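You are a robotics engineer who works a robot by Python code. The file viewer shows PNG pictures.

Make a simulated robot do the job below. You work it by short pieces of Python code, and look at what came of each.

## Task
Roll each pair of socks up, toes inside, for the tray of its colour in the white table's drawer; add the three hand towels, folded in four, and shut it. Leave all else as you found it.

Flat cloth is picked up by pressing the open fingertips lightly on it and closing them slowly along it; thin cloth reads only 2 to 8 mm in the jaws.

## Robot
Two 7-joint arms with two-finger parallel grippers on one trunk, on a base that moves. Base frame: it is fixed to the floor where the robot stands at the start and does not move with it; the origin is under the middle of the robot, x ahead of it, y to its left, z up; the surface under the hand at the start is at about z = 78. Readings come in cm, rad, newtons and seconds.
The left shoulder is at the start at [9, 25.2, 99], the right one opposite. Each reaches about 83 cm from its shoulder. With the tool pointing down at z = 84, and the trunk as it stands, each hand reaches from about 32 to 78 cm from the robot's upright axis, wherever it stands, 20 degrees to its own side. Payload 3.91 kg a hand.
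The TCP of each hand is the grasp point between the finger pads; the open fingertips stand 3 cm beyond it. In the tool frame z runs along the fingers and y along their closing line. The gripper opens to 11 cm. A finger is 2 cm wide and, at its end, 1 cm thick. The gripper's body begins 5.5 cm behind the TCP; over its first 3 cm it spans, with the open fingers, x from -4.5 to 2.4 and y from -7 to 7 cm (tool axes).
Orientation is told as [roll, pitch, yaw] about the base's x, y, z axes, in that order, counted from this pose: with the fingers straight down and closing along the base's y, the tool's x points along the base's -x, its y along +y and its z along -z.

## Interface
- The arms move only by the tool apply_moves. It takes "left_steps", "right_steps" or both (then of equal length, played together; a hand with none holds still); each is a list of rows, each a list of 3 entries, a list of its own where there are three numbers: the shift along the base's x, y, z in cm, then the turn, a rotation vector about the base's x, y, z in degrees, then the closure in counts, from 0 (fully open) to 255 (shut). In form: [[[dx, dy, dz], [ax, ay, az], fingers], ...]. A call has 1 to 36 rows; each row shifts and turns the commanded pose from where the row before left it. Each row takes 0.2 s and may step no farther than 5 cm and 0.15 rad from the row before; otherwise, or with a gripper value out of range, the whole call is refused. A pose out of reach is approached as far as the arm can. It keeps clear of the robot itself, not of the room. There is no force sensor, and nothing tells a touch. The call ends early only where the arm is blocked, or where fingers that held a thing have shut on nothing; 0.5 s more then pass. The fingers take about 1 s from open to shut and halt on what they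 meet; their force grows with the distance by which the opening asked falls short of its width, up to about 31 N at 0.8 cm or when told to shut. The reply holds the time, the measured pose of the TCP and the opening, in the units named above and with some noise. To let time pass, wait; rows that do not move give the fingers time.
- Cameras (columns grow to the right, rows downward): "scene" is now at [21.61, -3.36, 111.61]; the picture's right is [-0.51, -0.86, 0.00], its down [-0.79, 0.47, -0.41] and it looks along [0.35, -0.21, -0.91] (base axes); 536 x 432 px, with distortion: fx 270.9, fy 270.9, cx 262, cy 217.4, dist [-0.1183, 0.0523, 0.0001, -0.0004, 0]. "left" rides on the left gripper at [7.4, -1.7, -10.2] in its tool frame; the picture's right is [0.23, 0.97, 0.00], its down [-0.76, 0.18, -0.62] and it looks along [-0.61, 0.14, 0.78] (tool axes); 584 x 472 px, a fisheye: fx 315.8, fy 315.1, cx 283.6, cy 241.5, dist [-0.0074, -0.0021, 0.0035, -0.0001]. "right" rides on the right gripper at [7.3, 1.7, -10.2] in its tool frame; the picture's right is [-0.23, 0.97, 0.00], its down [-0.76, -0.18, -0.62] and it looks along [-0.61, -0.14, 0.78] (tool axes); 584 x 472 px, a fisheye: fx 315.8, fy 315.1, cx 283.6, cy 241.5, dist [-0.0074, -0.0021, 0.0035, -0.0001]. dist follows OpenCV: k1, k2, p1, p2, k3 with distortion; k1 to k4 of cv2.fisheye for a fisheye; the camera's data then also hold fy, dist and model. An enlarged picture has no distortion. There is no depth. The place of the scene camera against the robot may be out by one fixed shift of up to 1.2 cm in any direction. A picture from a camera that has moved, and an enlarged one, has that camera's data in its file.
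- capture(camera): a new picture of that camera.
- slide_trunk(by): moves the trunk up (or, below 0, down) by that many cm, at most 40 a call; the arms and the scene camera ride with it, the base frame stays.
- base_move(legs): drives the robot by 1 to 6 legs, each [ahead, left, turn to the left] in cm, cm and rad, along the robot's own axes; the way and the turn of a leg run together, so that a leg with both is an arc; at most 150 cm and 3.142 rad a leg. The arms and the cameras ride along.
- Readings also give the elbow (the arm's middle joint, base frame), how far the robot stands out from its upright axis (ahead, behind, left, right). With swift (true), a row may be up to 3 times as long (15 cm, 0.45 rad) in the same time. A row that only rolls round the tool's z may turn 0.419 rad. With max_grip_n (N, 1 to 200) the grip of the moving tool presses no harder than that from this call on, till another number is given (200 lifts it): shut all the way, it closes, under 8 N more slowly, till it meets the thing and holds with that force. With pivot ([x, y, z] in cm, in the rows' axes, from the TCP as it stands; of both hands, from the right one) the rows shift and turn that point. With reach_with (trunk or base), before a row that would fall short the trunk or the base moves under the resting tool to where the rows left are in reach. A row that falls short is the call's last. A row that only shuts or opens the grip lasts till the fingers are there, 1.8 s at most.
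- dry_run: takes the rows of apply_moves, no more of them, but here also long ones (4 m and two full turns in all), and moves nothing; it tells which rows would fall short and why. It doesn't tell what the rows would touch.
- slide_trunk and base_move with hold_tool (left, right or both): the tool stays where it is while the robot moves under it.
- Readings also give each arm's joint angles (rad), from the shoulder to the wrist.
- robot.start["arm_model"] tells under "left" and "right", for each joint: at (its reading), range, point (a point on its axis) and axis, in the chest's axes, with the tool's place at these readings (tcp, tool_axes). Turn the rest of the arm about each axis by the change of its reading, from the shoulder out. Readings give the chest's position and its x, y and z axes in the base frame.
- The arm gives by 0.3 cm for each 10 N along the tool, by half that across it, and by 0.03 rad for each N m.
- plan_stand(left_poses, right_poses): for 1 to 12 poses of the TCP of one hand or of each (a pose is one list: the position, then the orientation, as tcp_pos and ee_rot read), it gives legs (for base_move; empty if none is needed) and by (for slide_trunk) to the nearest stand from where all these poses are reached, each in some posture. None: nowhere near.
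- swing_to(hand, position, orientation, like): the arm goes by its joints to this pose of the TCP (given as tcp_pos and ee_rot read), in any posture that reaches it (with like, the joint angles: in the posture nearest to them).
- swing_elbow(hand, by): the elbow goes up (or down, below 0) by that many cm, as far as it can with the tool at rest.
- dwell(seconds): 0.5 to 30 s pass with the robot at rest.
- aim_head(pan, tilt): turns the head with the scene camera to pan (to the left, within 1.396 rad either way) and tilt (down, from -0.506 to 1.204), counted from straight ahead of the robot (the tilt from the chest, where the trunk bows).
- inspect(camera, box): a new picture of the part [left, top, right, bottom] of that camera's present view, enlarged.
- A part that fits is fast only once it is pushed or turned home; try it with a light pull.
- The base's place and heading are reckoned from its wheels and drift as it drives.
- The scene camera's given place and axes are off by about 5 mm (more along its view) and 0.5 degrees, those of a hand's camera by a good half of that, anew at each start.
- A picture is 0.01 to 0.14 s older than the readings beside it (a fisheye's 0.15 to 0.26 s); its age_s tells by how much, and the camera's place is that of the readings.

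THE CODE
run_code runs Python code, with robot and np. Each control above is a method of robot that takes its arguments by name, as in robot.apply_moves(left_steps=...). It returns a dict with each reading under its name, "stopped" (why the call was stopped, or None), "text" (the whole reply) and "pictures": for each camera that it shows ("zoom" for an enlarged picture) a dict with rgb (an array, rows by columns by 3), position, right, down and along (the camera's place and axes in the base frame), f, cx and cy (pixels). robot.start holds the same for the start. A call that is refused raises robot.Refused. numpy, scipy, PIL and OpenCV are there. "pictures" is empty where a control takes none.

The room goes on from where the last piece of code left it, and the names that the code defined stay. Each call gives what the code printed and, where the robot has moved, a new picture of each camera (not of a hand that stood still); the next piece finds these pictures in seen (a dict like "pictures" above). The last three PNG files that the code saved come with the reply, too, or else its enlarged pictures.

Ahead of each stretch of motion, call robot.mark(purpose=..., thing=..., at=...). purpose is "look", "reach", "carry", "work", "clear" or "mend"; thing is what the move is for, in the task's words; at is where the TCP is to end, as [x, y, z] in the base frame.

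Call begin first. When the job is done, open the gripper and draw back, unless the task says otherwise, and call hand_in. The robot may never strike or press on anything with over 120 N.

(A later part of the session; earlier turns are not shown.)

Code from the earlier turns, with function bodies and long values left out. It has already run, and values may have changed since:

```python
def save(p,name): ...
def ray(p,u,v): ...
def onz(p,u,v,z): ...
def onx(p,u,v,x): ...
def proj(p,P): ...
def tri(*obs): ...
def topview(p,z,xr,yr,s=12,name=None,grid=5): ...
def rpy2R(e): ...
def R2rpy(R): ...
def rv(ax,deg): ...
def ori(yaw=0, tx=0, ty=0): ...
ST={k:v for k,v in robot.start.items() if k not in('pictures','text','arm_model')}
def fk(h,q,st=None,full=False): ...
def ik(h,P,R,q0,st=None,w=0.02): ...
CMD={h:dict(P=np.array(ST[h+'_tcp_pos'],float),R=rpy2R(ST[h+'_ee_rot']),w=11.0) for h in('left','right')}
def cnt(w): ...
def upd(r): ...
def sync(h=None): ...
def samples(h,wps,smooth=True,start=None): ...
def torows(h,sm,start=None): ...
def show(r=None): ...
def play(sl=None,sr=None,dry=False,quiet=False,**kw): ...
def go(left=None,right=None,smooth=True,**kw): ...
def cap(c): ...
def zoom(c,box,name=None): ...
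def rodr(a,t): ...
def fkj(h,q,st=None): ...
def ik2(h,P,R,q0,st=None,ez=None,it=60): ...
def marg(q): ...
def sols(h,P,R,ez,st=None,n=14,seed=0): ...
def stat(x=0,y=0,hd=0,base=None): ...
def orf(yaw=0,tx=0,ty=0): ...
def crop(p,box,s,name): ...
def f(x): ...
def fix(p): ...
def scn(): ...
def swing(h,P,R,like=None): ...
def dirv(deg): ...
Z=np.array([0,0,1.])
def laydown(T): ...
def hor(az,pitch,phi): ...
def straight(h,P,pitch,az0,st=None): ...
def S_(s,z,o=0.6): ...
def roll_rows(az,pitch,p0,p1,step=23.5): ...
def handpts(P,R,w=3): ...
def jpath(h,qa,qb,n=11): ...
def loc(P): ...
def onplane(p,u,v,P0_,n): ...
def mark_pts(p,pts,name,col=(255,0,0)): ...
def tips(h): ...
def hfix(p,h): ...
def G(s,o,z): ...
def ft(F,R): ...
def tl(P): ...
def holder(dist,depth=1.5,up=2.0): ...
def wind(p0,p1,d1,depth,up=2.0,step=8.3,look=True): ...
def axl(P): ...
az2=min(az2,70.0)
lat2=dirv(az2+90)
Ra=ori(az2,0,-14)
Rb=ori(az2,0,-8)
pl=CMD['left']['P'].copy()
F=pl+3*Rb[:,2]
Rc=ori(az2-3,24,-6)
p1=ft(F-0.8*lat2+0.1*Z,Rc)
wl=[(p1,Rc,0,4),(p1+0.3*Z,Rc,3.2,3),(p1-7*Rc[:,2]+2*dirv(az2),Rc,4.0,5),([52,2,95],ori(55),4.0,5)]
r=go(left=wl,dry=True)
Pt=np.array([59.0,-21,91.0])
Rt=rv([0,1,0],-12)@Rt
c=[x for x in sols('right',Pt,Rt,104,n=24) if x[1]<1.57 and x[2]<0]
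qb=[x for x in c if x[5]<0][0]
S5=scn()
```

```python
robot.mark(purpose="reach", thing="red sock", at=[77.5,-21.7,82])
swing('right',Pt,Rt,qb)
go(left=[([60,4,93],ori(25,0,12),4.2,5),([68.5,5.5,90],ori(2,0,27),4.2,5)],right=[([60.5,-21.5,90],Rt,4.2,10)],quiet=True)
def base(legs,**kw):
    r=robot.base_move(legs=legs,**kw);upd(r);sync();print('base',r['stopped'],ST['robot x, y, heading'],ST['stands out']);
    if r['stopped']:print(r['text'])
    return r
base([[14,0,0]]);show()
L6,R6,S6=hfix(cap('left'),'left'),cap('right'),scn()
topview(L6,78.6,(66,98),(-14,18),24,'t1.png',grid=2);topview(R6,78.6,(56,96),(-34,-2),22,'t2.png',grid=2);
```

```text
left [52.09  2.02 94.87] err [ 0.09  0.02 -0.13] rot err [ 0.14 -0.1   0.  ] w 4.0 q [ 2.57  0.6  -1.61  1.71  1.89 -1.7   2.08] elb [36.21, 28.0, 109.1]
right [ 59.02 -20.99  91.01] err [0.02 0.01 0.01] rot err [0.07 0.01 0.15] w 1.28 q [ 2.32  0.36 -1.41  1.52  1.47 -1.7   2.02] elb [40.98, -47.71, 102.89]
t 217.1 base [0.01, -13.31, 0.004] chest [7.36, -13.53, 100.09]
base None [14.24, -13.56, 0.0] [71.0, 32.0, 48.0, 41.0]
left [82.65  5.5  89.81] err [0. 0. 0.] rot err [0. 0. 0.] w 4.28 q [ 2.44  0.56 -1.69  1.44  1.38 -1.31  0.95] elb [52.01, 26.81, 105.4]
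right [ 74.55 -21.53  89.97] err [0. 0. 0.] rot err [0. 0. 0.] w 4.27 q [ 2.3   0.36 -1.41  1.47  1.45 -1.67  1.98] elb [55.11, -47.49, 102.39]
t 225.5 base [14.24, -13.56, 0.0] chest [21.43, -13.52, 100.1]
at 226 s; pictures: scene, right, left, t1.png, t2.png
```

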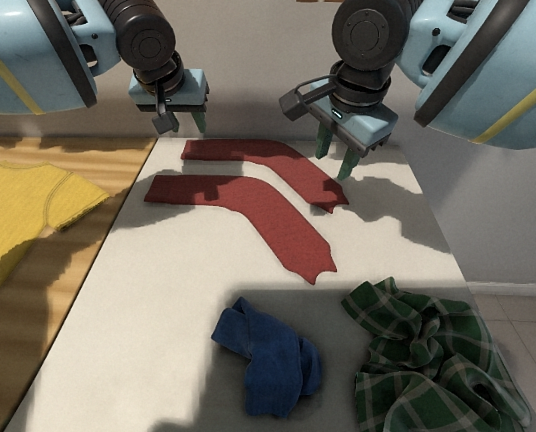

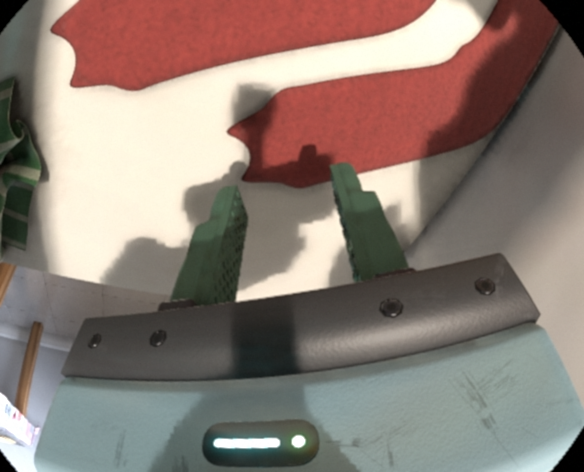

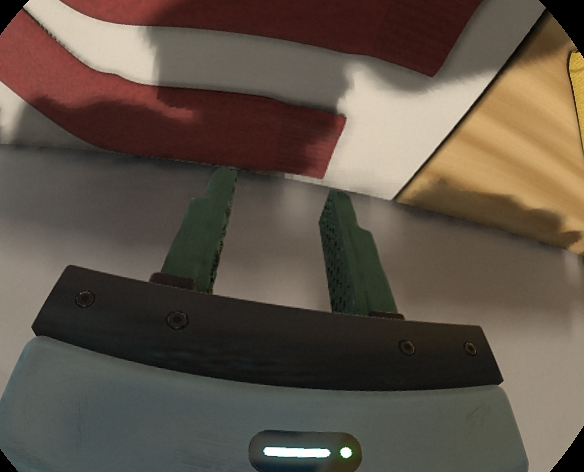

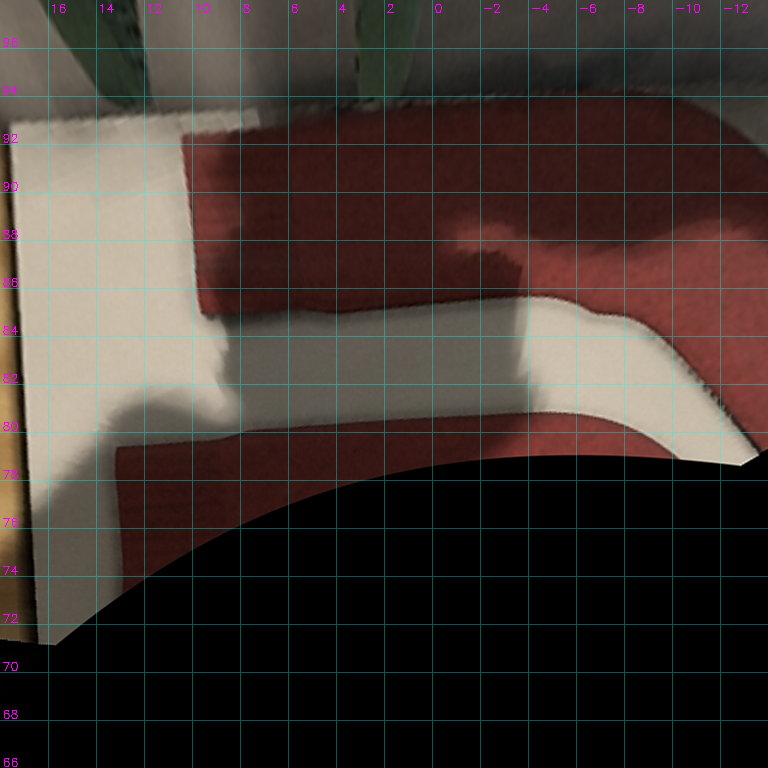

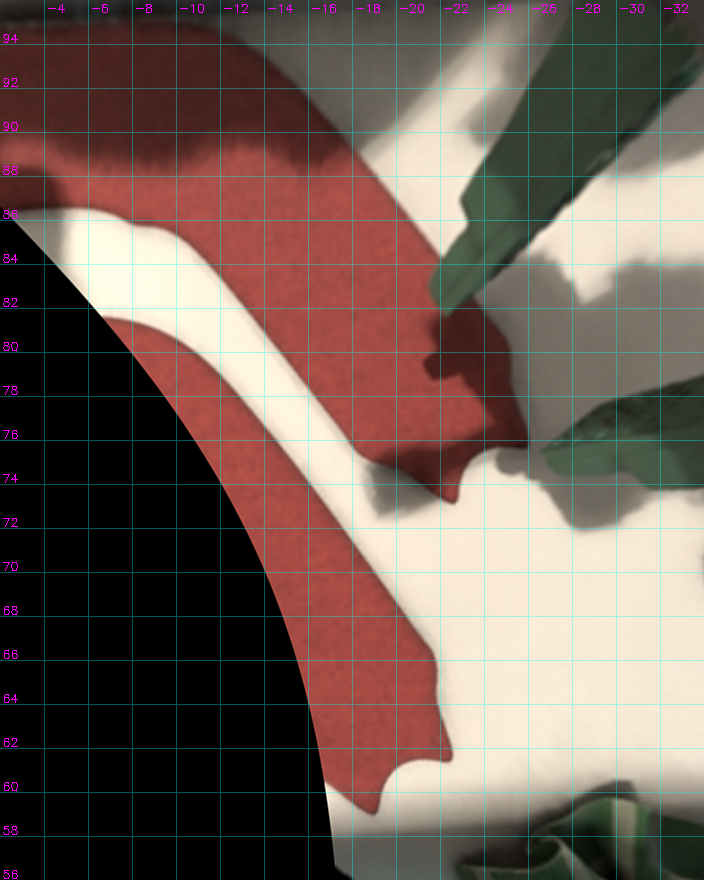

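```python
fd=dirv(40);Rl=ori(4.5,0,27);Rr=ori(-50);hl=dirv(-85.5)
Fl=np.array([88.95,6.1,78.55]);Fr=np.array([78.1,-21.3,78.05])
wl=[(ft(Fl+[-1.5,0,3.5],Rl),Rl,4.2,4),(ft(Fl+0.9*Z,Rl),Rl,4.2,3),(ft(Fl,Rl),Rl,4.2,3)]
wr=[(ft(Fr+[-1.5,0,3.5],Rr),Rr,4.2,4),(ft(Fr+0.9*Z,Rr),Rr,4.2,3),(ft(Fr,Rr),Rr,4.2,3)]
r=go(left=wl,right=wr,dry=True)
if 'every row' in r['text']:
    go(left=wl,right=wr)
    zoom('left',[190,100,400,260],'z1.png');zoom('right',[190,100,400,260],'z2.png');
```

```text
left rows 10 max step 1.78 max deg 0.66
right rows 10 max step 1.66 max deg 2.99
every row is in reach
left [87.55  5.96 81.37] err [-0.04 -0.03  0.15] rot err [ 0.17 -0.2   0.05] w 4.28 q [ 2.28  0.45 -1.73  1.19  1.31 -1.17  0.9 ] elb [54.09, 23.51, 100.8]
right [ 78.07 -21.32  81.09] err [-0.03 -0.02  0.04] rot err [-0.36  0.07 -0.02] w 4.27 q [ 2.16  0.21 -1.45  1.09  1.48 -1.66  1.75] elb [56.2, -42.8, 97.9]
t 228.4 base [14.23, -13.56, 0.0] chest [21.33, -13.5, 100.17]
at 228 s; pictures: scene, right, left, z1.png, z2.png
```

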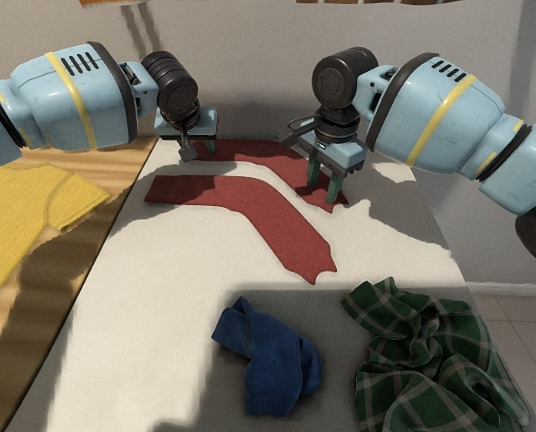

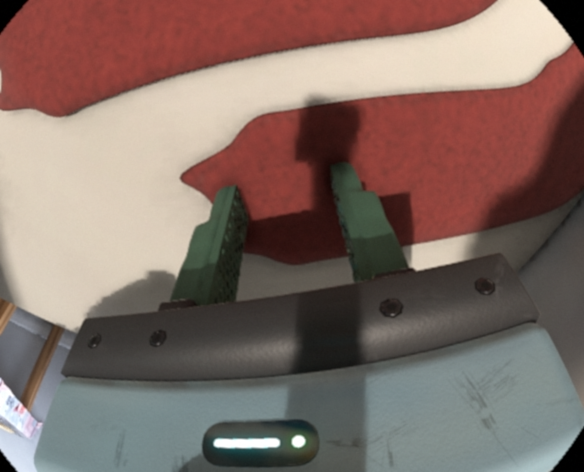

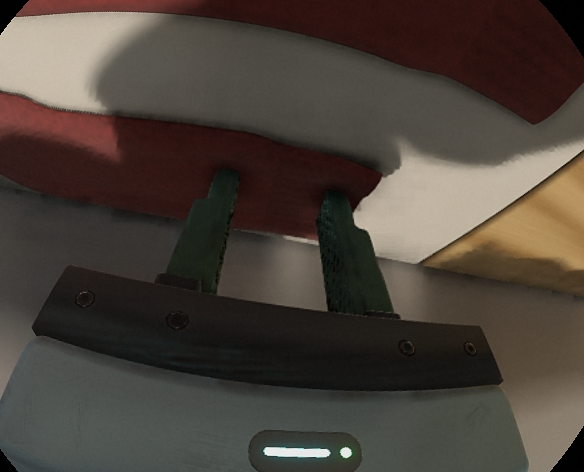

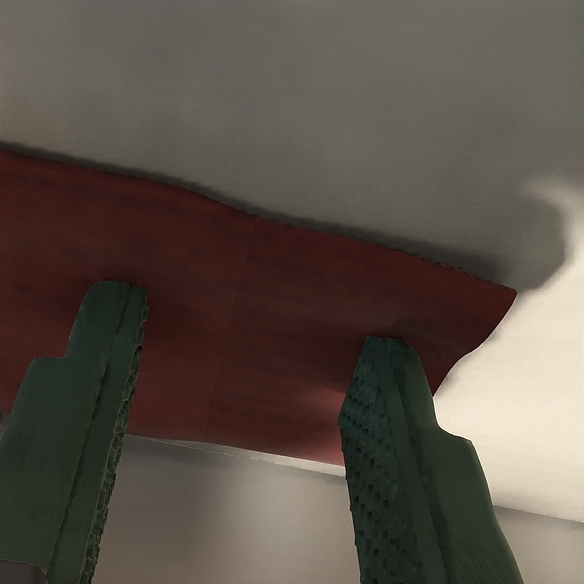

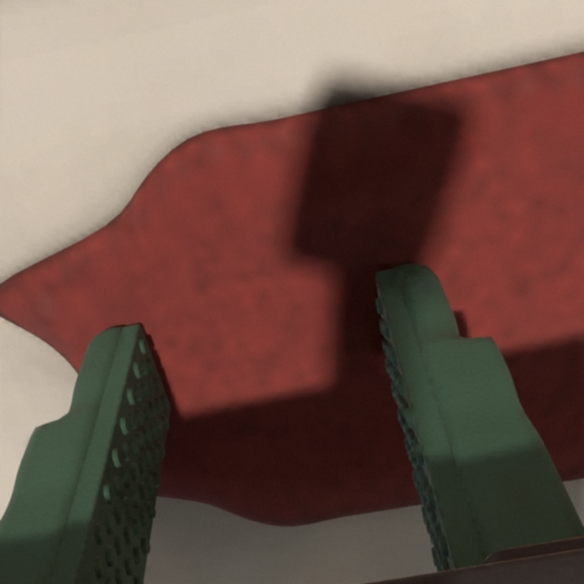

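```python
Fr2=Fr-0.2*Z
go(left=[(ft(Fl,Rl),None,4.2,1),(ft(Fl+1.8*hl,Rl),None,0,7),(None,None,0,1)],right=[(ft(Fr2,Rr),None,4.2,1),(ft(Fr2+1.8*fd,Rr),None,0,7),(None,None,0,1)],smooth=False)
if min(ST['left_gripper_width'],ST['right_gripper_width'])>0.15:
    robot.mark(purpose="carry", thing="red sock", at=[65.3,-16.5,81.5])
    Gl=Fl+1.8*hl;Gr=Fr2+1.8*fd
    TL=Gl+[-13.1,2.8,0];TR=Gr+[-14.2,3.6,0]
    n=np.array([0.93,-0.37,0]);Rl2=ori(3,0,15)
    def cy(G,T,Ra,Rb): return [(ft(G-2.5*n+4*Z,Ra),Ra,0,4),(ft((G+T)/2+7.3*Z,Ra),Ra,0,4),(ft(T+3.2*n+6.3*Z,Rb),Rb,0,3),(ft(T+1.2*n+4*Z,Rb),Rb,0,3),(ft(T+0.1*n+2*Z,Rb),Rb,0,2),(ft(T-0.2*n+0.7*Z,Rb),Rb,0,2)]
    go(left=cy(Gl,TL,Rl,Rl2),right=cy(Gr,TR,Rr,ori(-51.5)))
    L7,R7=hfix(cap('left'),'left'),cap('right')
    topview(L7,78.8,(64,90),(-14,18),26,'t1.png',grid=2);topview(R7,78.8,(54,86),(-26,4),26,'t2.png',grid=2);zoom('scene',[130,150,350,300],'z3.png')
```

```text
left [87.69  4.27 81.33] err [-0.04  0.07  0.11] rot err [-0.09 -0.11  0.38] w 0.31 q [ 2.27  0.41 -1.72  1.17  1.3  -1.18  0.92] elb [54.59, 22.19, 100.59]
right [ 79.41 -20.08  80.94] err [-0.07  0.06  0.09] rot err [ 0.1   0.24 -0.02] w 0.31 q [ 2.16  0.14 -1.44  0.96  1.47 -1.65  1.69] elb [56.39, -40.4, 97.91]
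t 230.4 base [14.23, -13.56, 0.0] chest [21.33, -13.5, 100.17]
left [74.98  7.12 82.13] err [-0.05 -0.02 -0.02] rot err [-0.09 -0.3   0.18] w 0.31 q [ 2.34  0.69 -1.72  1.68  1.44 -1.36  1.06] elb [50.29, 30.62, 102.39]
right [ 65.07 -16.4   81.61] err [-0.02  0.07  0.06] rot err [ 0.02  0.16 -0.01] w 0.31 q [ 2.14  0.3  -1.45  1.66  1.52 -1.68  2.25] elb [55.6, -45.59, 97.4]
t 234.4 base [14.23, -13.56, 0.0] chest [21.32, -13.51, 100.27]
at 234 s; pictures: scene, right, left, t1.png, t2.png, z3.png
```

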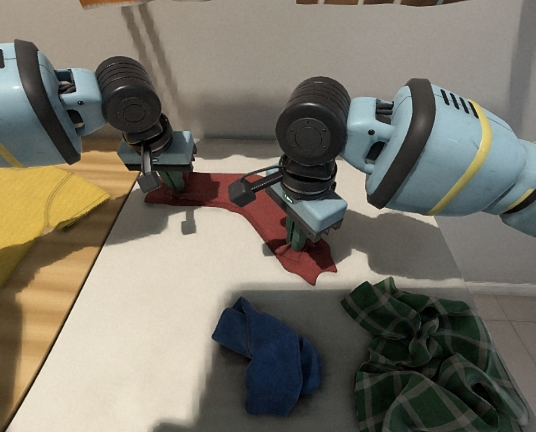

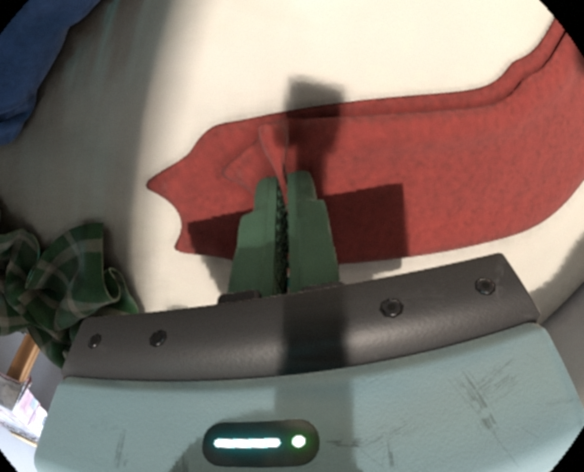

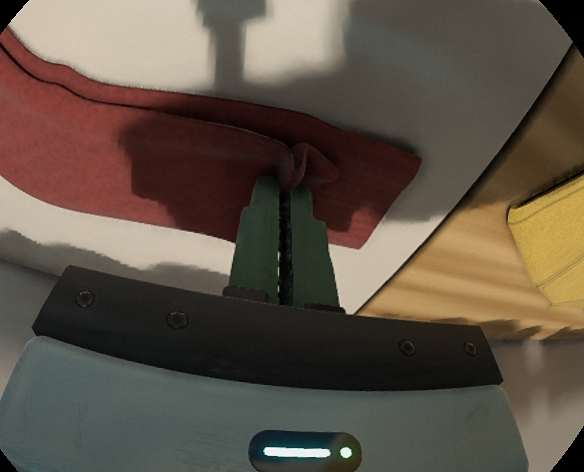

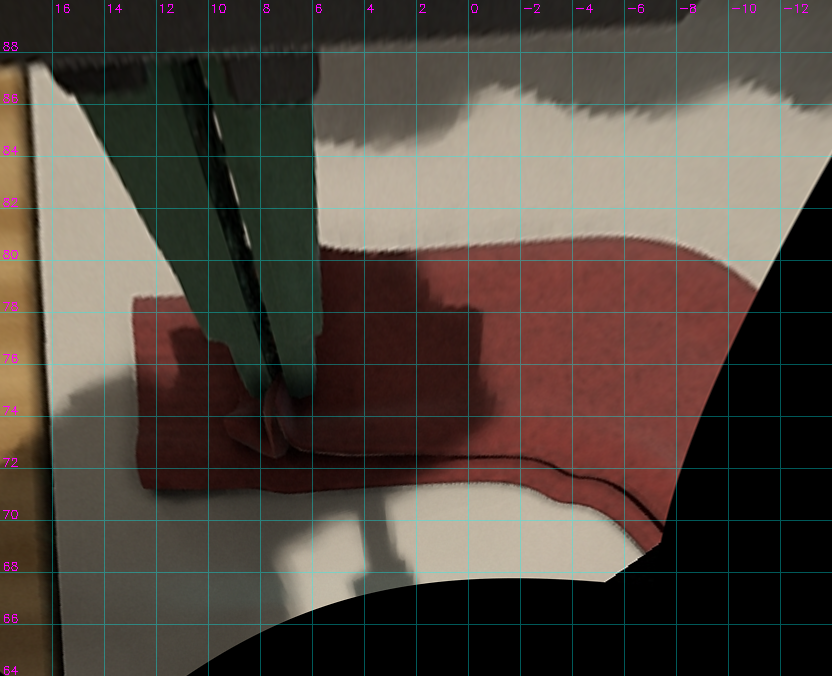

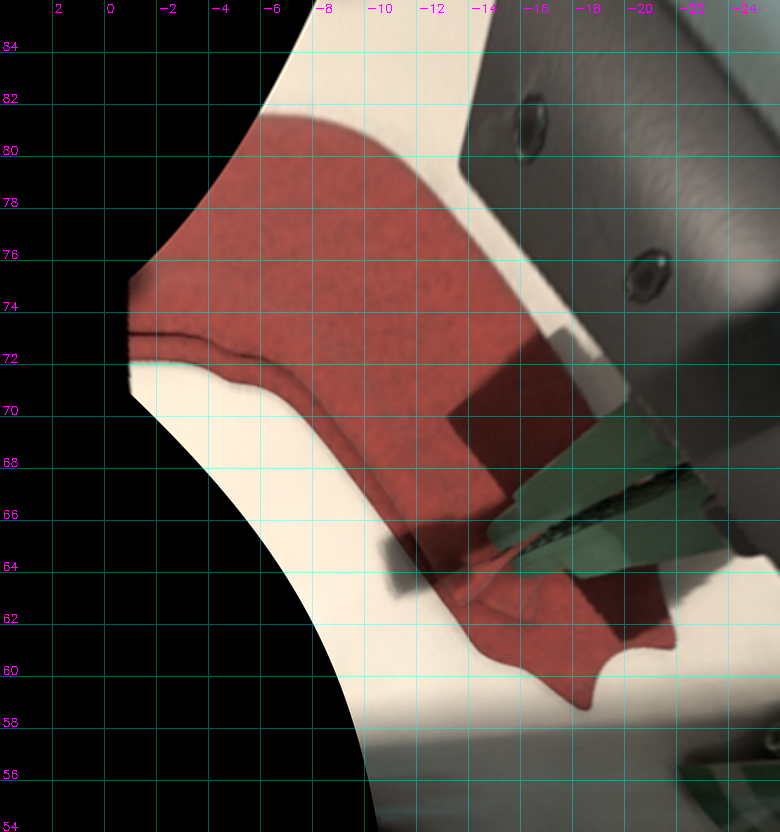

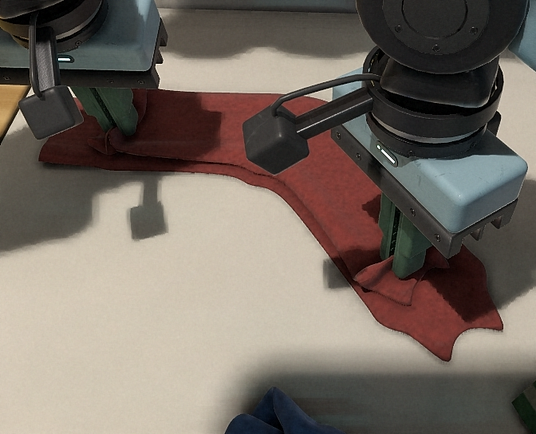

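```python
robot.mark(purpose="clear", thing="red sock", at=[64,-17,88])
a=TL+[-1.3,0.1,0.15];b=TR-0.85*n+0.45*Z;Rr2=ori(-51.5)
go(left=[(ft(a+0.5*Z,Rl2),None,0,2),(ft(a,Rl2),None,0,1),(ft(a+[0,2.1,0],Rl2),None,4.6,6),(ft(a+[0,2.3,5],Rl2),None,4.6,3)],
   right=[(ft(b+0.3*Z,Rr2),None,0,2),(ft(b,Rr2),None,0,1),(ft(b-2.1*fd,Rr2),None,4.6,6),(ft(b-2.3*fd+5*Z,Rr2),None,4.6,3)],smooth=False,quiet=True)
robot.mark(purpose="reach", thing="red socks' toes", at=[62,-18.5,87])
go(right=[([66,-30,93],ori(-50),3,5),([66,-42,95],ori(-50),3,4)],left=[([70,0,90],ori(-15,0,8),3.5,4),([62.5,-17.5,88],ori(-50),3.5,6)])
L8=hfix(cap('left'),'left');S8=fix(zoom('scene',[130,150,350,300]))
topview(L8,78.8,(54,86),(-26,6),26,'t1.png',grid=2);topview(S8,78.8,(54,86),(-26,16),20,'t2.png',grid=2);
```

```text
left [ 62.39 -17.47  88.04] err [-0.11  0.03  0.04] rot err [-0.01 -0.16 -0.02] w 3.47 q [ 2.42  0.11 -1.58  1.56  1.78 -1.59  0.57] elb [55.59, 12.62, 105.8]
right [ 65.9  -41.95  95.05] err [-0.1   0.05  0.05] rot err [ 0.11 -0.13 -0.19] w 3.04 q [ 2.49  0.91 -1.49  1.76  1.8  -1.83  1.76] elb [44.99, -62.99, 105.5]
t 239.8 base [14.23, -13.56, 0.0] chest [21.35, -13.49, 100.05]
at 240 s; pictures: scene, right, left, t1.png, t2.png
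```

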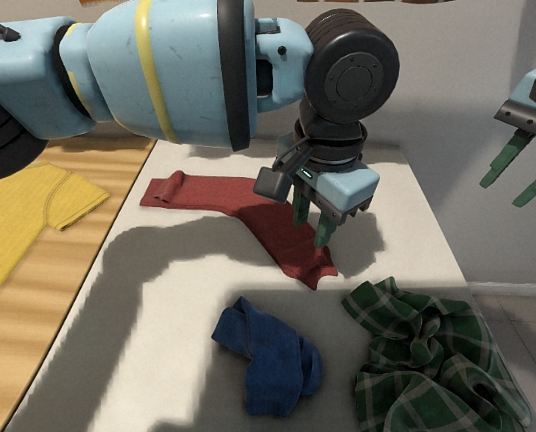

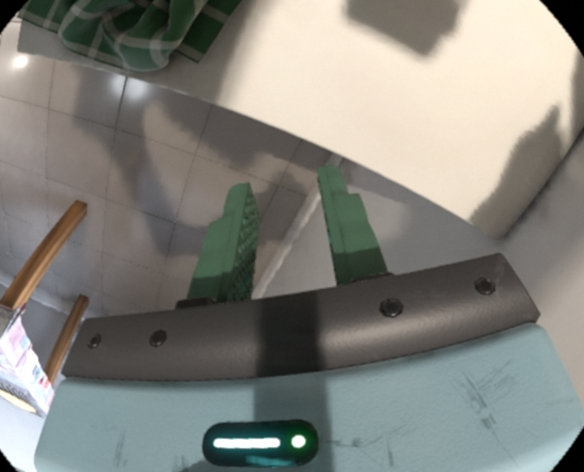

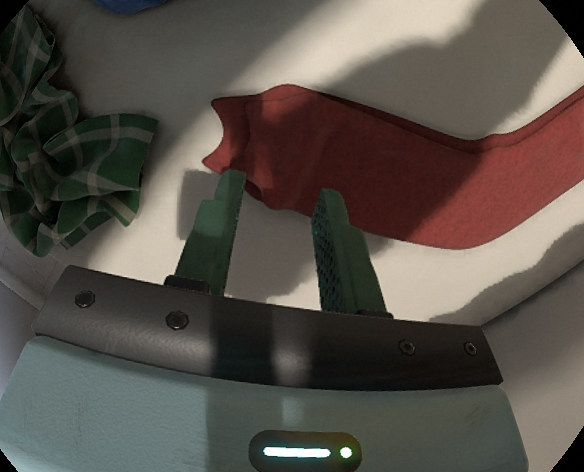

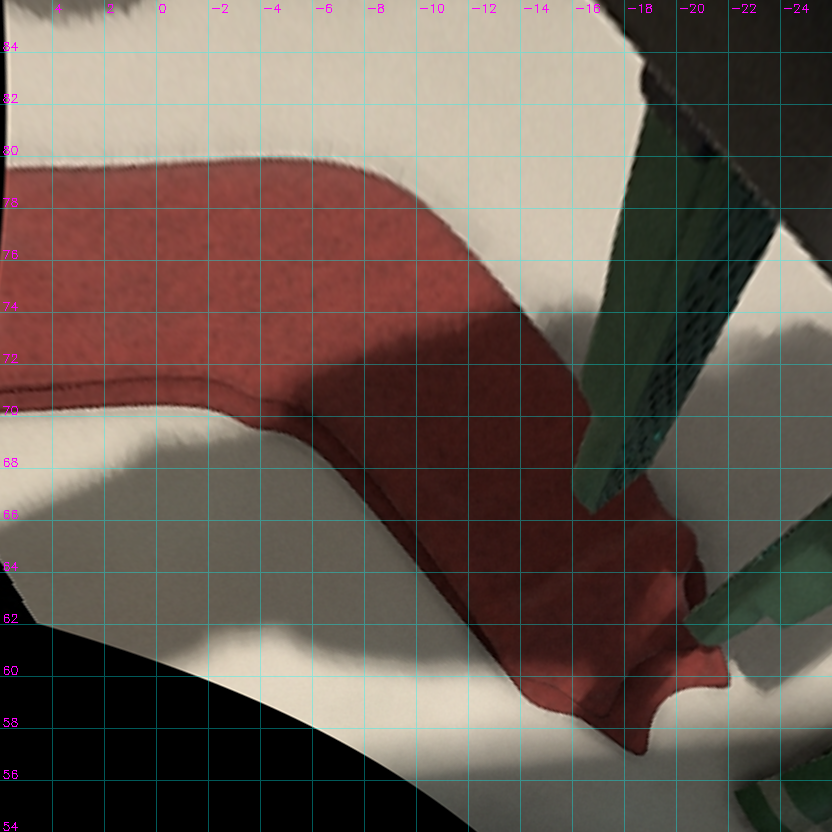

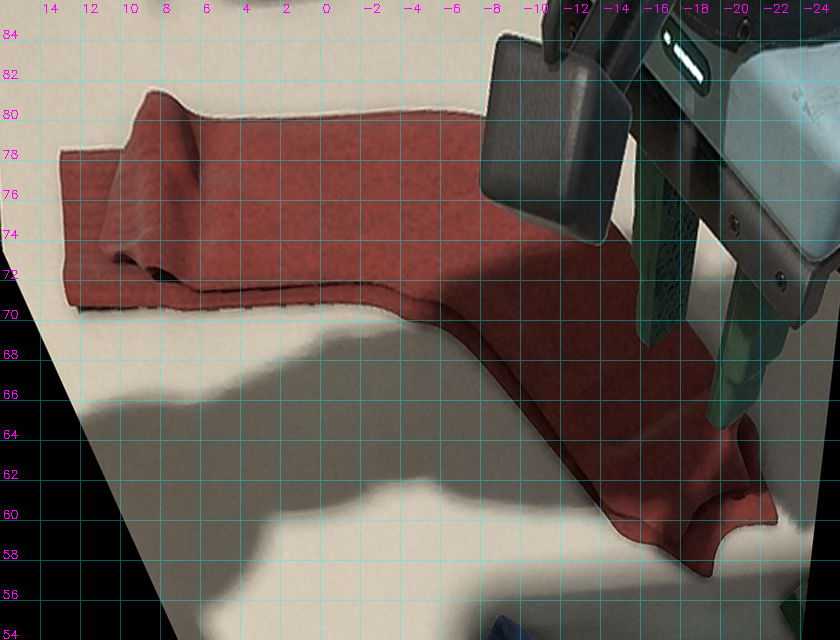

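```python
N0=np.array([59.2,-19.7,0]);hd0=41.0;fd=dirv(hd0);out=dirv(hd0-90)
def T_(s,z,tx=0,o=0.3,O=None,hd=None):
    O=N0 if O is None else O;hd=hd0 if hd is None else hd
    R=ori(hd-90,tx,0);return ft(O+s*dirv(hd)+o*dirv(hd-90)+z*Z,R),R
def wp(s,z,tx,w,n,**k): P,R=T_(s,z,tx,**k);return (P,R,w,n)
go(left=[wp(2.6,79.6,0,3.2,4),wp(2.6,78.15,0,3.2,3),wp(3.9,78.15,0,0,6),(None,None,0,1)],smooth=False)
robot.mark(purpose="work", thing="red socks", at=[float(x) for x in T_(8.3,79.9,-40)[0]])
go(left=[wp(4.8,80.6,-12,0,3),wp(6.9,81.2,-27,0,3),wp(8.3,79.9,-40,0,3)])
zoom('left',[170,70,410,270],'z1.png');zoom('scene',[250,190,360,290],'z3.png');
```

```text
left [ 62.18 -17.46  81.42] err [-0.16 -0.09  0.27] rot err [ 0.02 -0.37  0.07] w 0.25 q [ 2.33  0.12 -1.66  1.6   1.69 -1.49  0.62] elb [56.1, 12.8, 102.5]
right [ 65.94 -41.94  95.07] err [-0.06  0.06  0.07] rot err [ 0.11 -0.13 -0.19] w 3.04 q [ 2.49  0.9  -1.49  1.75  1.81 -1.83  1.76] elb [45.1, -63.01, 105.3]
t 242.8 base [14.23, -13.56, 0.0] chest [21.4, -13.5, 99.8]
left [ 67.01 -13.26  82.23] err [-0.11 -0.04  0.03] rot err [ 0.17 -0.02  0.01] w 0.23 q [ 2.07  0.26 -1.41  1.22  2.1  -1.58  0.11] elb [55.6, 17.58, 95.11]
right [ 65.97 -41.91  95.04] err [-0.03  0.09  0.04] rot err [ 0.11 -0.13 -0.19] w 3.04 q [ 2.48  0.91 -1.49  1.75  1.8  -1.83  1.76] elb [45.0, -63.02, 105.5]
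t 245.1 base [14.23, -13.56, 0.0] chest [21.35, -13.49, 100.13]
at 245 s; pictures: scene, left, z1.png, z3.png
```

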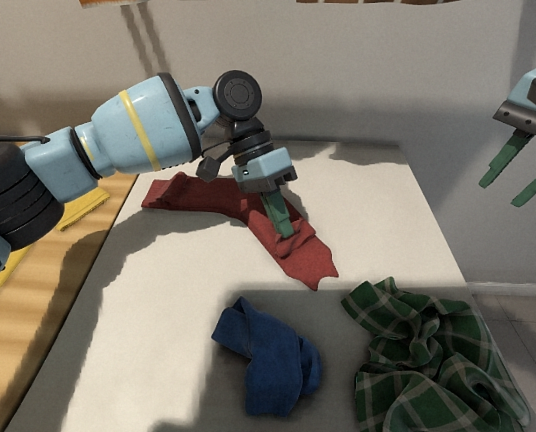

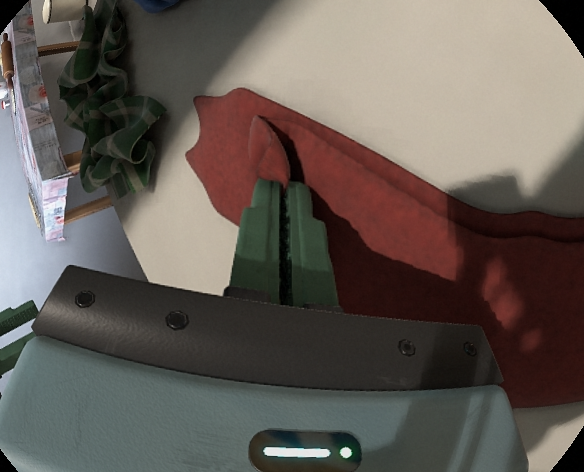

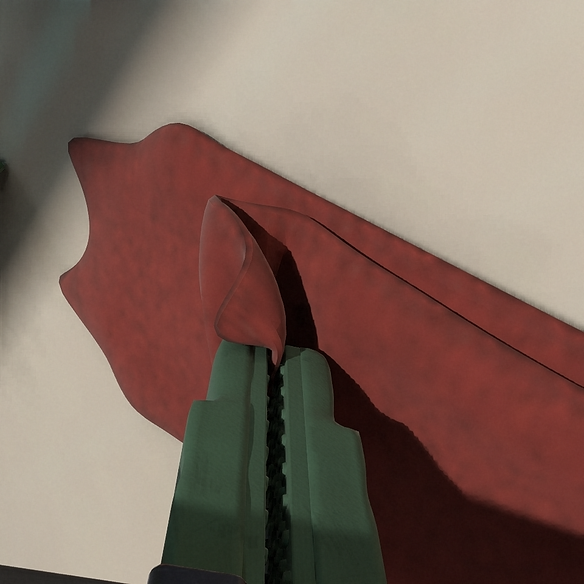

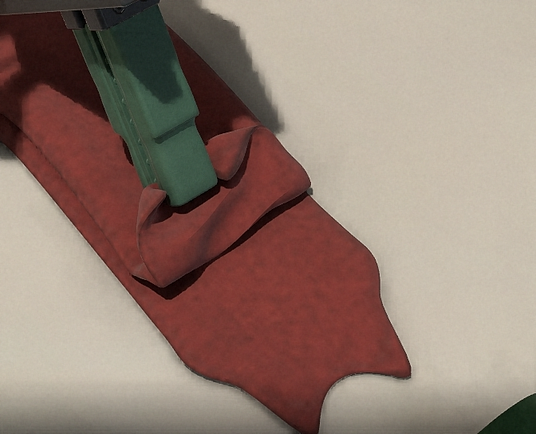

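```python
robot.mark(purpose="mend", thing="red socks' toes", at=[float(x) for x in T_(3.3,78.3)[0]])
go(left=[wp(6.0,80.8,-22,0,3),wp(3.6,79.8,-6,0,3),wp(3.1,78.5,1,0,2),wp(3.1,78.3,2,0,1),wp(1.5,78.3,2,3.4,5),wp(2.0,80.2,2,3.4,2)],smooth=False)
L8=hfix(zoom('left',[150,70,410,270],'z1.png'),'left');topview(L8,78.8,(54,72),(-26,-8),40,'t1.png',grid=2);zoom('scene',[250,200,360,300],'z3.png');
```

```text
left [ 60.73 -18.68  83.25] err [-0.1   0.    0.05] rot err [ 0.02 -0.37  0.18] w 3.4 q [ 2.38  0.08 -1.66  1.62  1.71 -1.51  0.68] elb [55.91, 11.39, 104.21]
right [ 65.96 -41.9   95.05] err [-0.04  0.1   0.05] rot err [ 0.11 -0.13 -0.19] w 3.04 q [ 2.49  0.9  -1.49  1.75  1.8  -1.83  1.76] elb [44.99, -63.0, 105.41]
t 248.9 base [14.23, -13.56, 0.0] chest [21.39, -13.49, 99.98]
at 249 s; pictures: scene, left, z1.png, t1.png, z3.png
```

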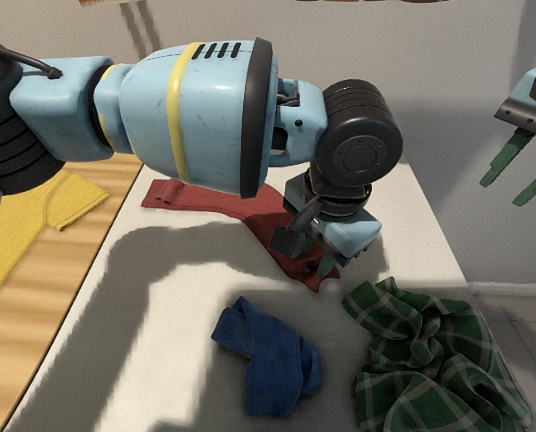

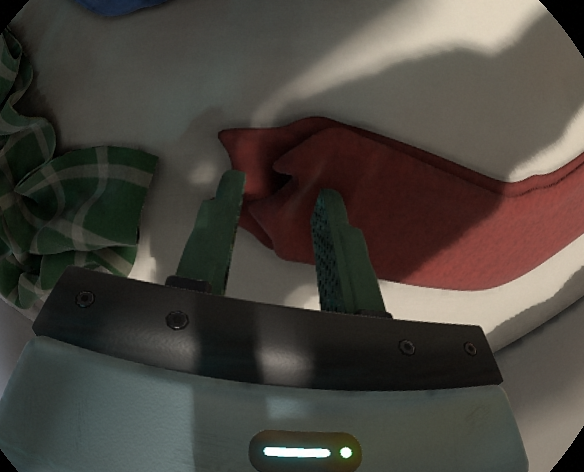

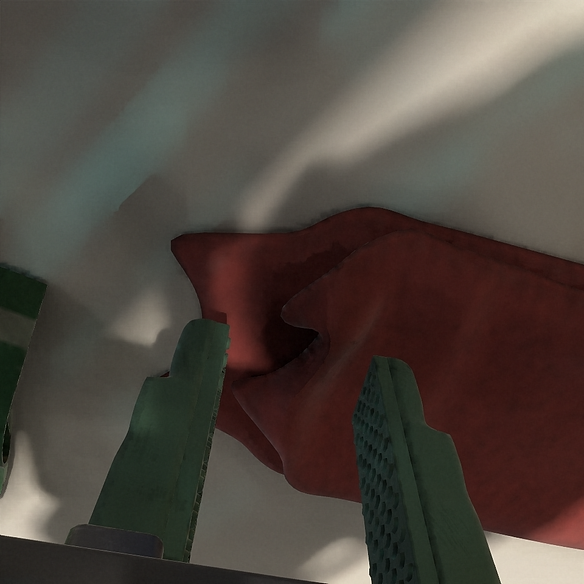

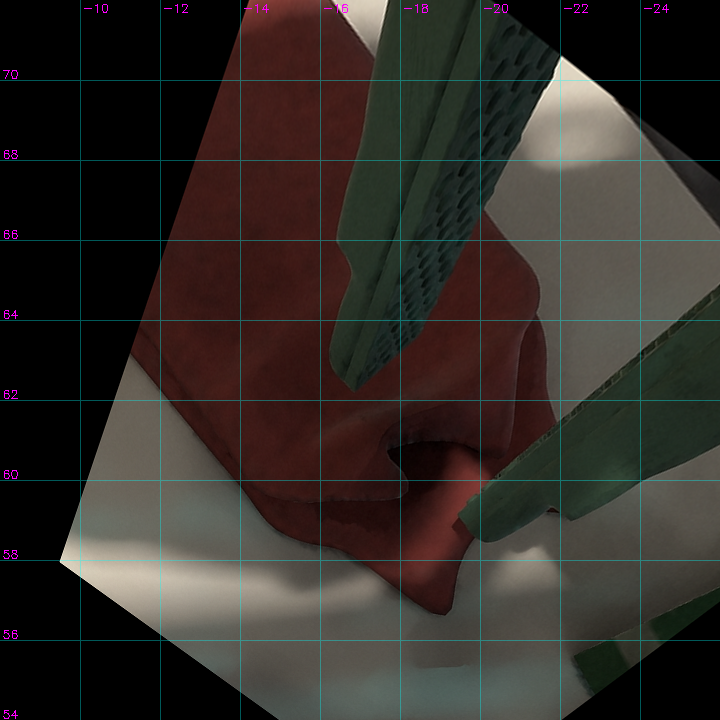

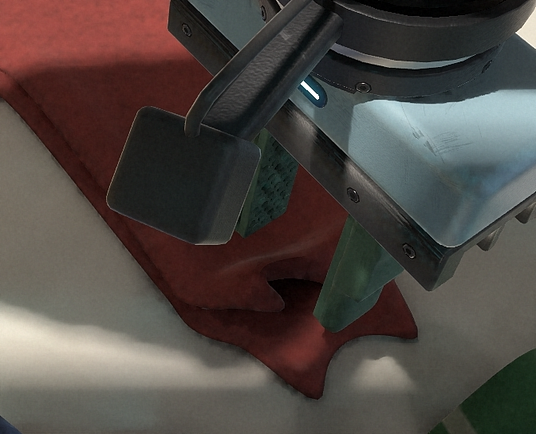

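```python
go(left=[wp(2.8,79.0,4,3.8,2),wp(2.8,78.1,4,3.8,2),wp(4.35,78.1,4,0,7),(None,None,0,1)],smooth=False)
if ST['left_gripper_width']>0.42:
    robot.mark(purpose="work", thing="red socks", at=[float(x) for x in T_(8.5,79.9,-40)[0]])
    go(left=[wp(5.2,80.5,-12,0,3),wp(7.1,81.0,-27,0,3),wp(8.4,79.9,-40,0,3)])
zoom('left',[170,70,410,270],'z1.png');zoom('scene',[250,190,360,290],'z3.png');
```

```text
left [ 62.33 -17.27  81.37] err [-0.19 -0.06  0.28] rot err [-0.13 -0.2   0.3 ] w 0.58 q [ 2.38  0.1  -1.7   1.62  1.67 -1.49  0.65] elb [56.01, 12.21, 103.59]
right [ 65.93 -41.91  95.09] err [-0.07  0.09  0.09] rot err [ 0.11 -0.13 -0.19] w 3.04 q [ 2.5   0.9  -1.49  1.75  1.81 -1.84  1.76] elb [45.09, -62.91, 105.2]
t 251.5 base [14.23, -13.56, 0.0] chest [21.44, -13.51, 99.62]
left [ 67.13 -13.16  82.22] err [-0.06 -0.01  0.02] rot err [ 0.04 -0.05  0.01] w 0.54 q [ 2.08  0.27 -1.43  1.21  2.12 -1.57  0.09] elb [55.59, 17.69, 95.49]
right [ 65.99 -41.92  95.04] err [-0.01  0.08  0.04] rot err [ 0.11 -0.13 -0.19] w 3.04 q [ 2.48  0.91 -1.49  1.75  1.8  -1.83  1.76] elb [45.01, -62.99, 105.59]
t 253.8 base [14.23, -13.56, 0.0] chest [21.36, -13.48, 100.19]
at 254 s; pictures: scene, left, z1.png, z3.png
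```

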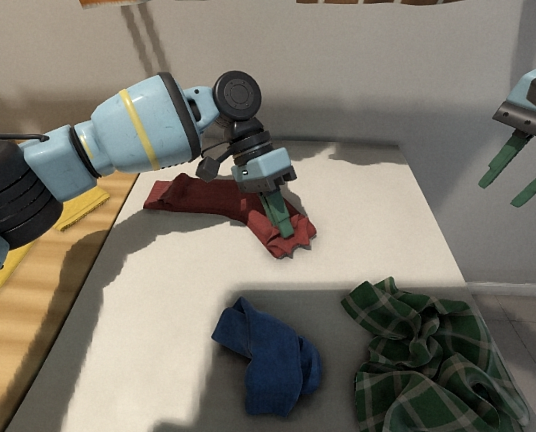

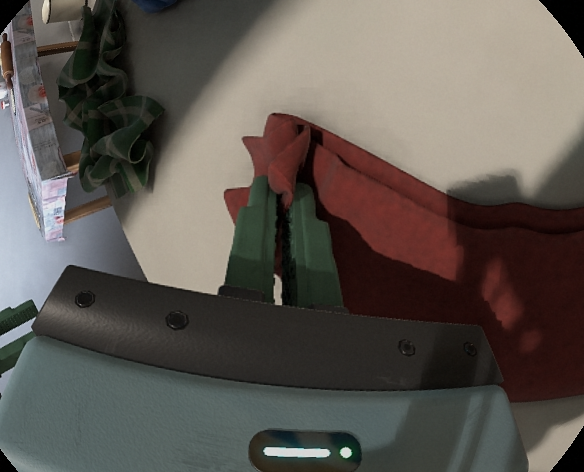

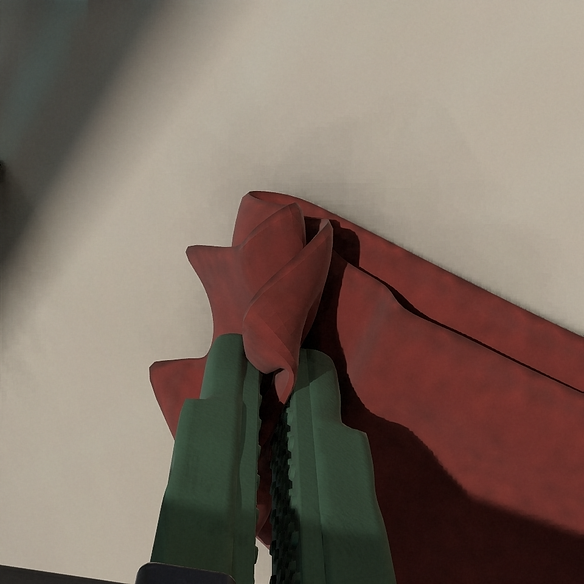

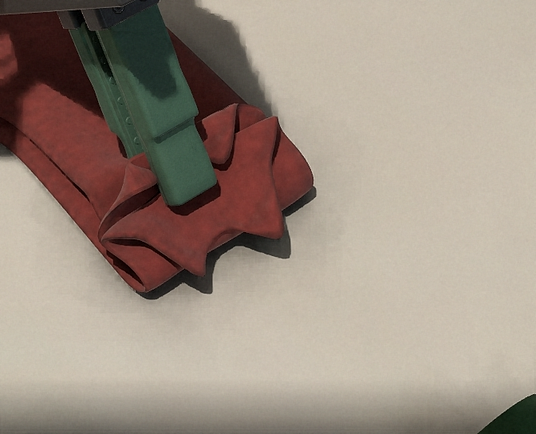

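```python
print(ST.keys() if isinstance(ST,dict) else ST)
pl=cap('left'); ps=scn()
save(pl['rgb'],'l.png') if False else None
```

```text
dict_keys(['stopped', 't', 'left_tcp_pos', 'left_ee_rot', 'left_gripper_width', 'left_joint angles', 'left_elbow', 'right_tcp_pos', 'right_ee_rot', 'right_gripper_width', 'right_joint angles', 'right_elbow', 'trunk travel left (down, up)', 'robot x, y, heading', 'stands out', 'chest position', 'chest axes', 'head pan, tilt'])
at 258 s; pictures: none, as the robot has not moved
```

```python
import inspect as _i
save(pl,'l.png'); save(ps,'s.png')
show()
```

```text
left [ 67.13 -13.16  82.22] err [-0.06 -0.01  0.02] rot err [ 0.04 -0.05  0.01] w 0.54 q [ 2.08  0.27 -1.43  1.21  2.12 -1.57  0.09] elb [55.59, 17.69, 95.49]
right [ 65.99 -41.92  95.04] err [-0.01  0.08  0.04] rot err [ 0.11 -0.13 -0.19] w 3.04 q [ 2.48  0.91 -1.49  1.75  1.8  -1.83  1.76] elb [45.01, -62.99, 105.59]
t 253.8 base [14.23, -13.56, 0.0] chest [21.36, -13.48, 100.19]
at 258 s; pictures: l.png, s.png
```

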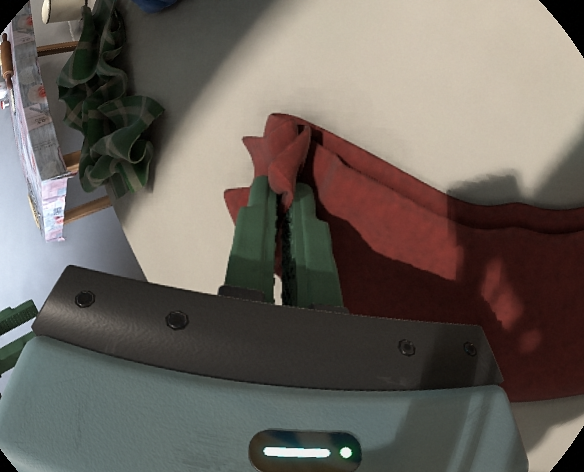

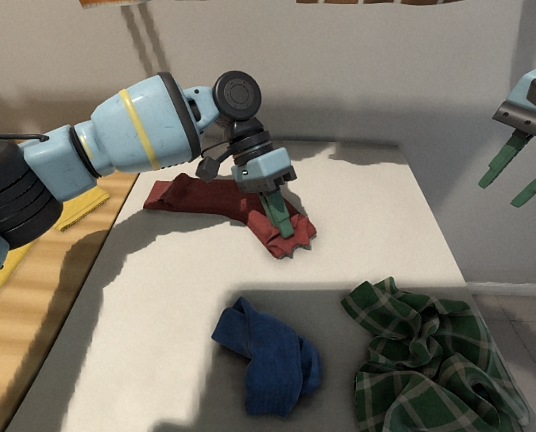

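```python
z1=zoom('scene',[240,180,340,270],'z1.png')
z2=zoom('left',[200,90,400,250],'z2.png')
pr=cap('right'); save(pr,'r.png')
```

```text
at 261 s; pictures: z1.png, z2.png, r.png
```

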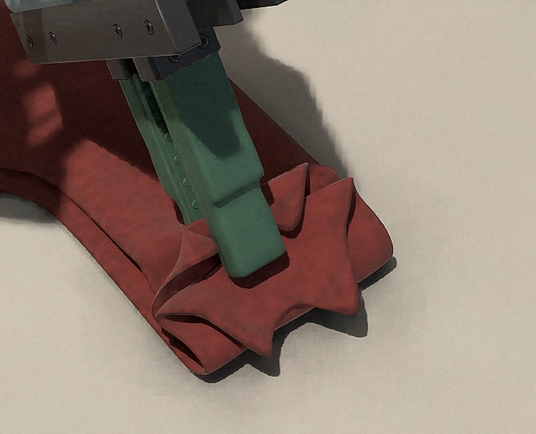

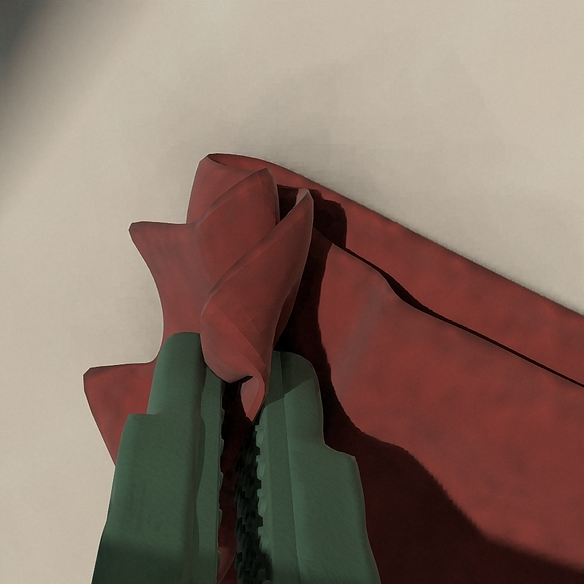

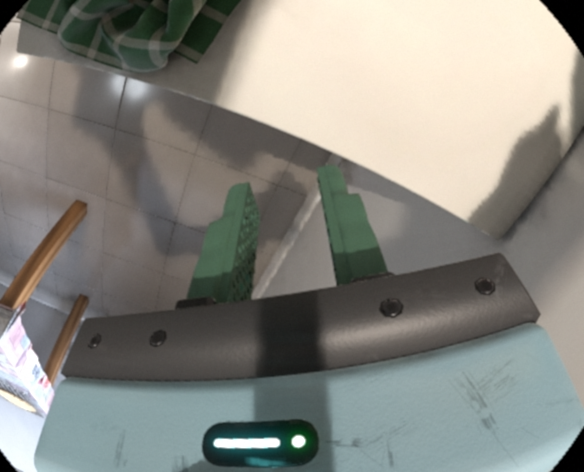

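```python
def FT(s,z,tx,w,n,**k):
    a=np.radians(tx); return wp(s-w/2*np.cos(a),z-w/2*np.sin(a),tx,w,n,**k)
def RT(s,z,tx,w,n,**k):
    a=np.radians(tx); return wp(s+w/2*np.cos(a),z+w/2*np.sin(a),tx,w,n,**k)
print(CMD['left']['w'])
W=[FT(9.6,80.0,-40,0.0,2),FT(10.0,80.0,-32,2.0,2),FT(10.2,79.9,-15,6.0,4)]
robot.mark(purpose='work',thing='red socks',at=[float(x) for x in W[-1][0]])
r=go(left=W)
z1=zoom('scene',[230,170,350,280],'z1.png')
```

```text
0.0
left [ 65.29 -14.61  83.64] err [-0.2   0.02  0.07] rot err [ 0.04 -0.48  0.13] w 5.96 q [ 2.26  0.23 -1.56  1.47  1.86 -1.5   0.38] elb [55.88, 16.61, 100.99]
right [ 65.97 -41.91  95.05] err [-0.03  0.09  0.05] rot err [ 0.11 -0.13 -0.19] w 3.04 q [ 2.48  0.91 -1.49  1.75  1.8  -1.83  1.76] elb [45.01, -62.99, 105.59]
t 263.1 base [14.23, -13.56, 0.0] chest [21.34, -13.48, 100.21]
at 263 s; pictures: scene, left, z1.png
```

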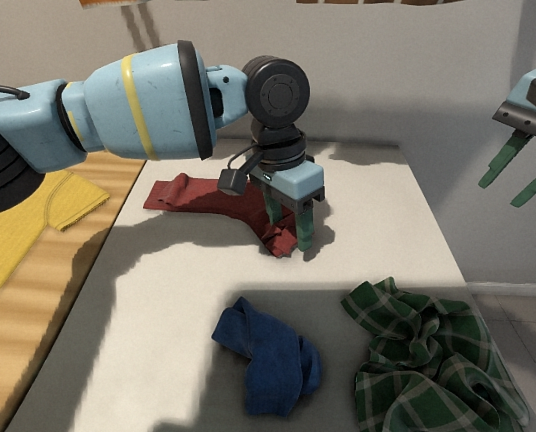

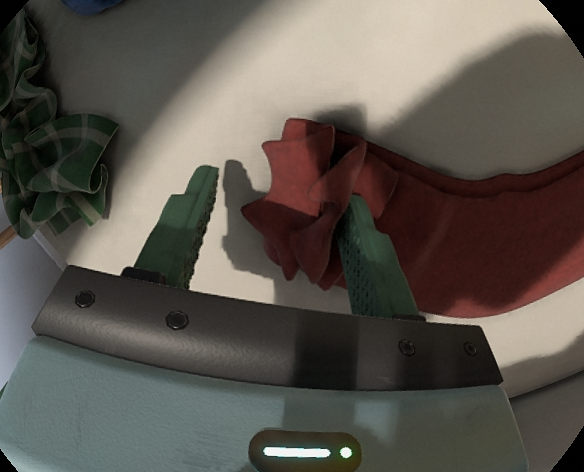

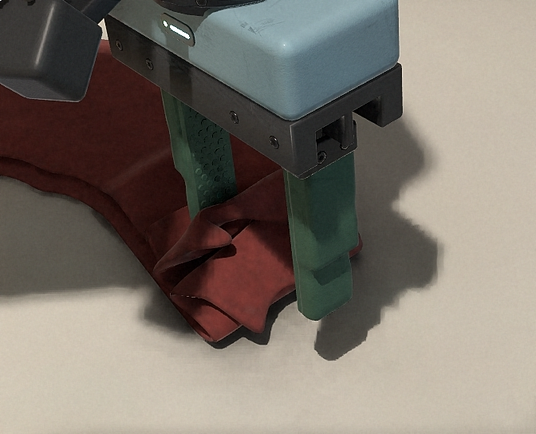

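```python
pl=cap('left')
z2=zoom('left',[220,100,420,300],'z2.png')
z1=zoom('scene',[250,205,325,270],'z1.png')
```

```text
at 263 s; pictures: z2.png, z1.png
```

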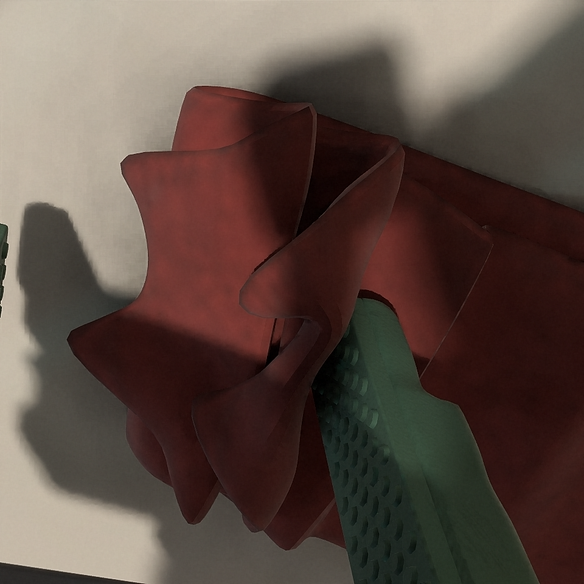

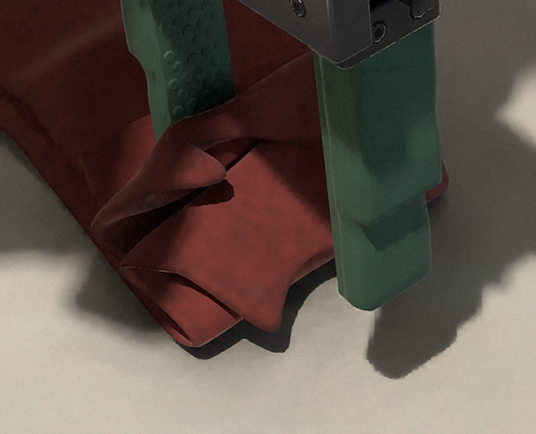

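```python
W=[FT(11.0,82.0,-10,6.0,2),FT(10.0,84.3,8,5.0,3)]
robot.mark(purpose='reach',thing='red socks',at=[float(x) for x in W[-1][0]])
r=go(left=W)
pl=cap('left')
z2=zoom('left',[200,80,420,300],'z2.png')
z1=zoom('scene',[245,195,325,270],'z1.png')
```

```text
left [ 64.71 -15.23  86.96] err [-0.05  0.03  0.04] rot err [-0.06  0.07  0.18] w 4.97 q [ 2.46  0.13 -1.67  1.57  1.71 -1.58  0.57] elb [55.3, 13.02, 106.99]
right [ 65.99 -41.9   95.05] err [-0.01  0.1   0.05] rot err [ 0.07 -0.09 -0.19] w 3.04 q [ 2.48  0.91 -1.49  1.75  1.8  -1.83  1.76] elb [45.01, -63.0, 105.49]
t 264.7 base [14.23, -13.56, 0.0] chest [21.36, -13.47, 100.17]
at 265 s; pictures: scene, left, z2.png, z1.png
```

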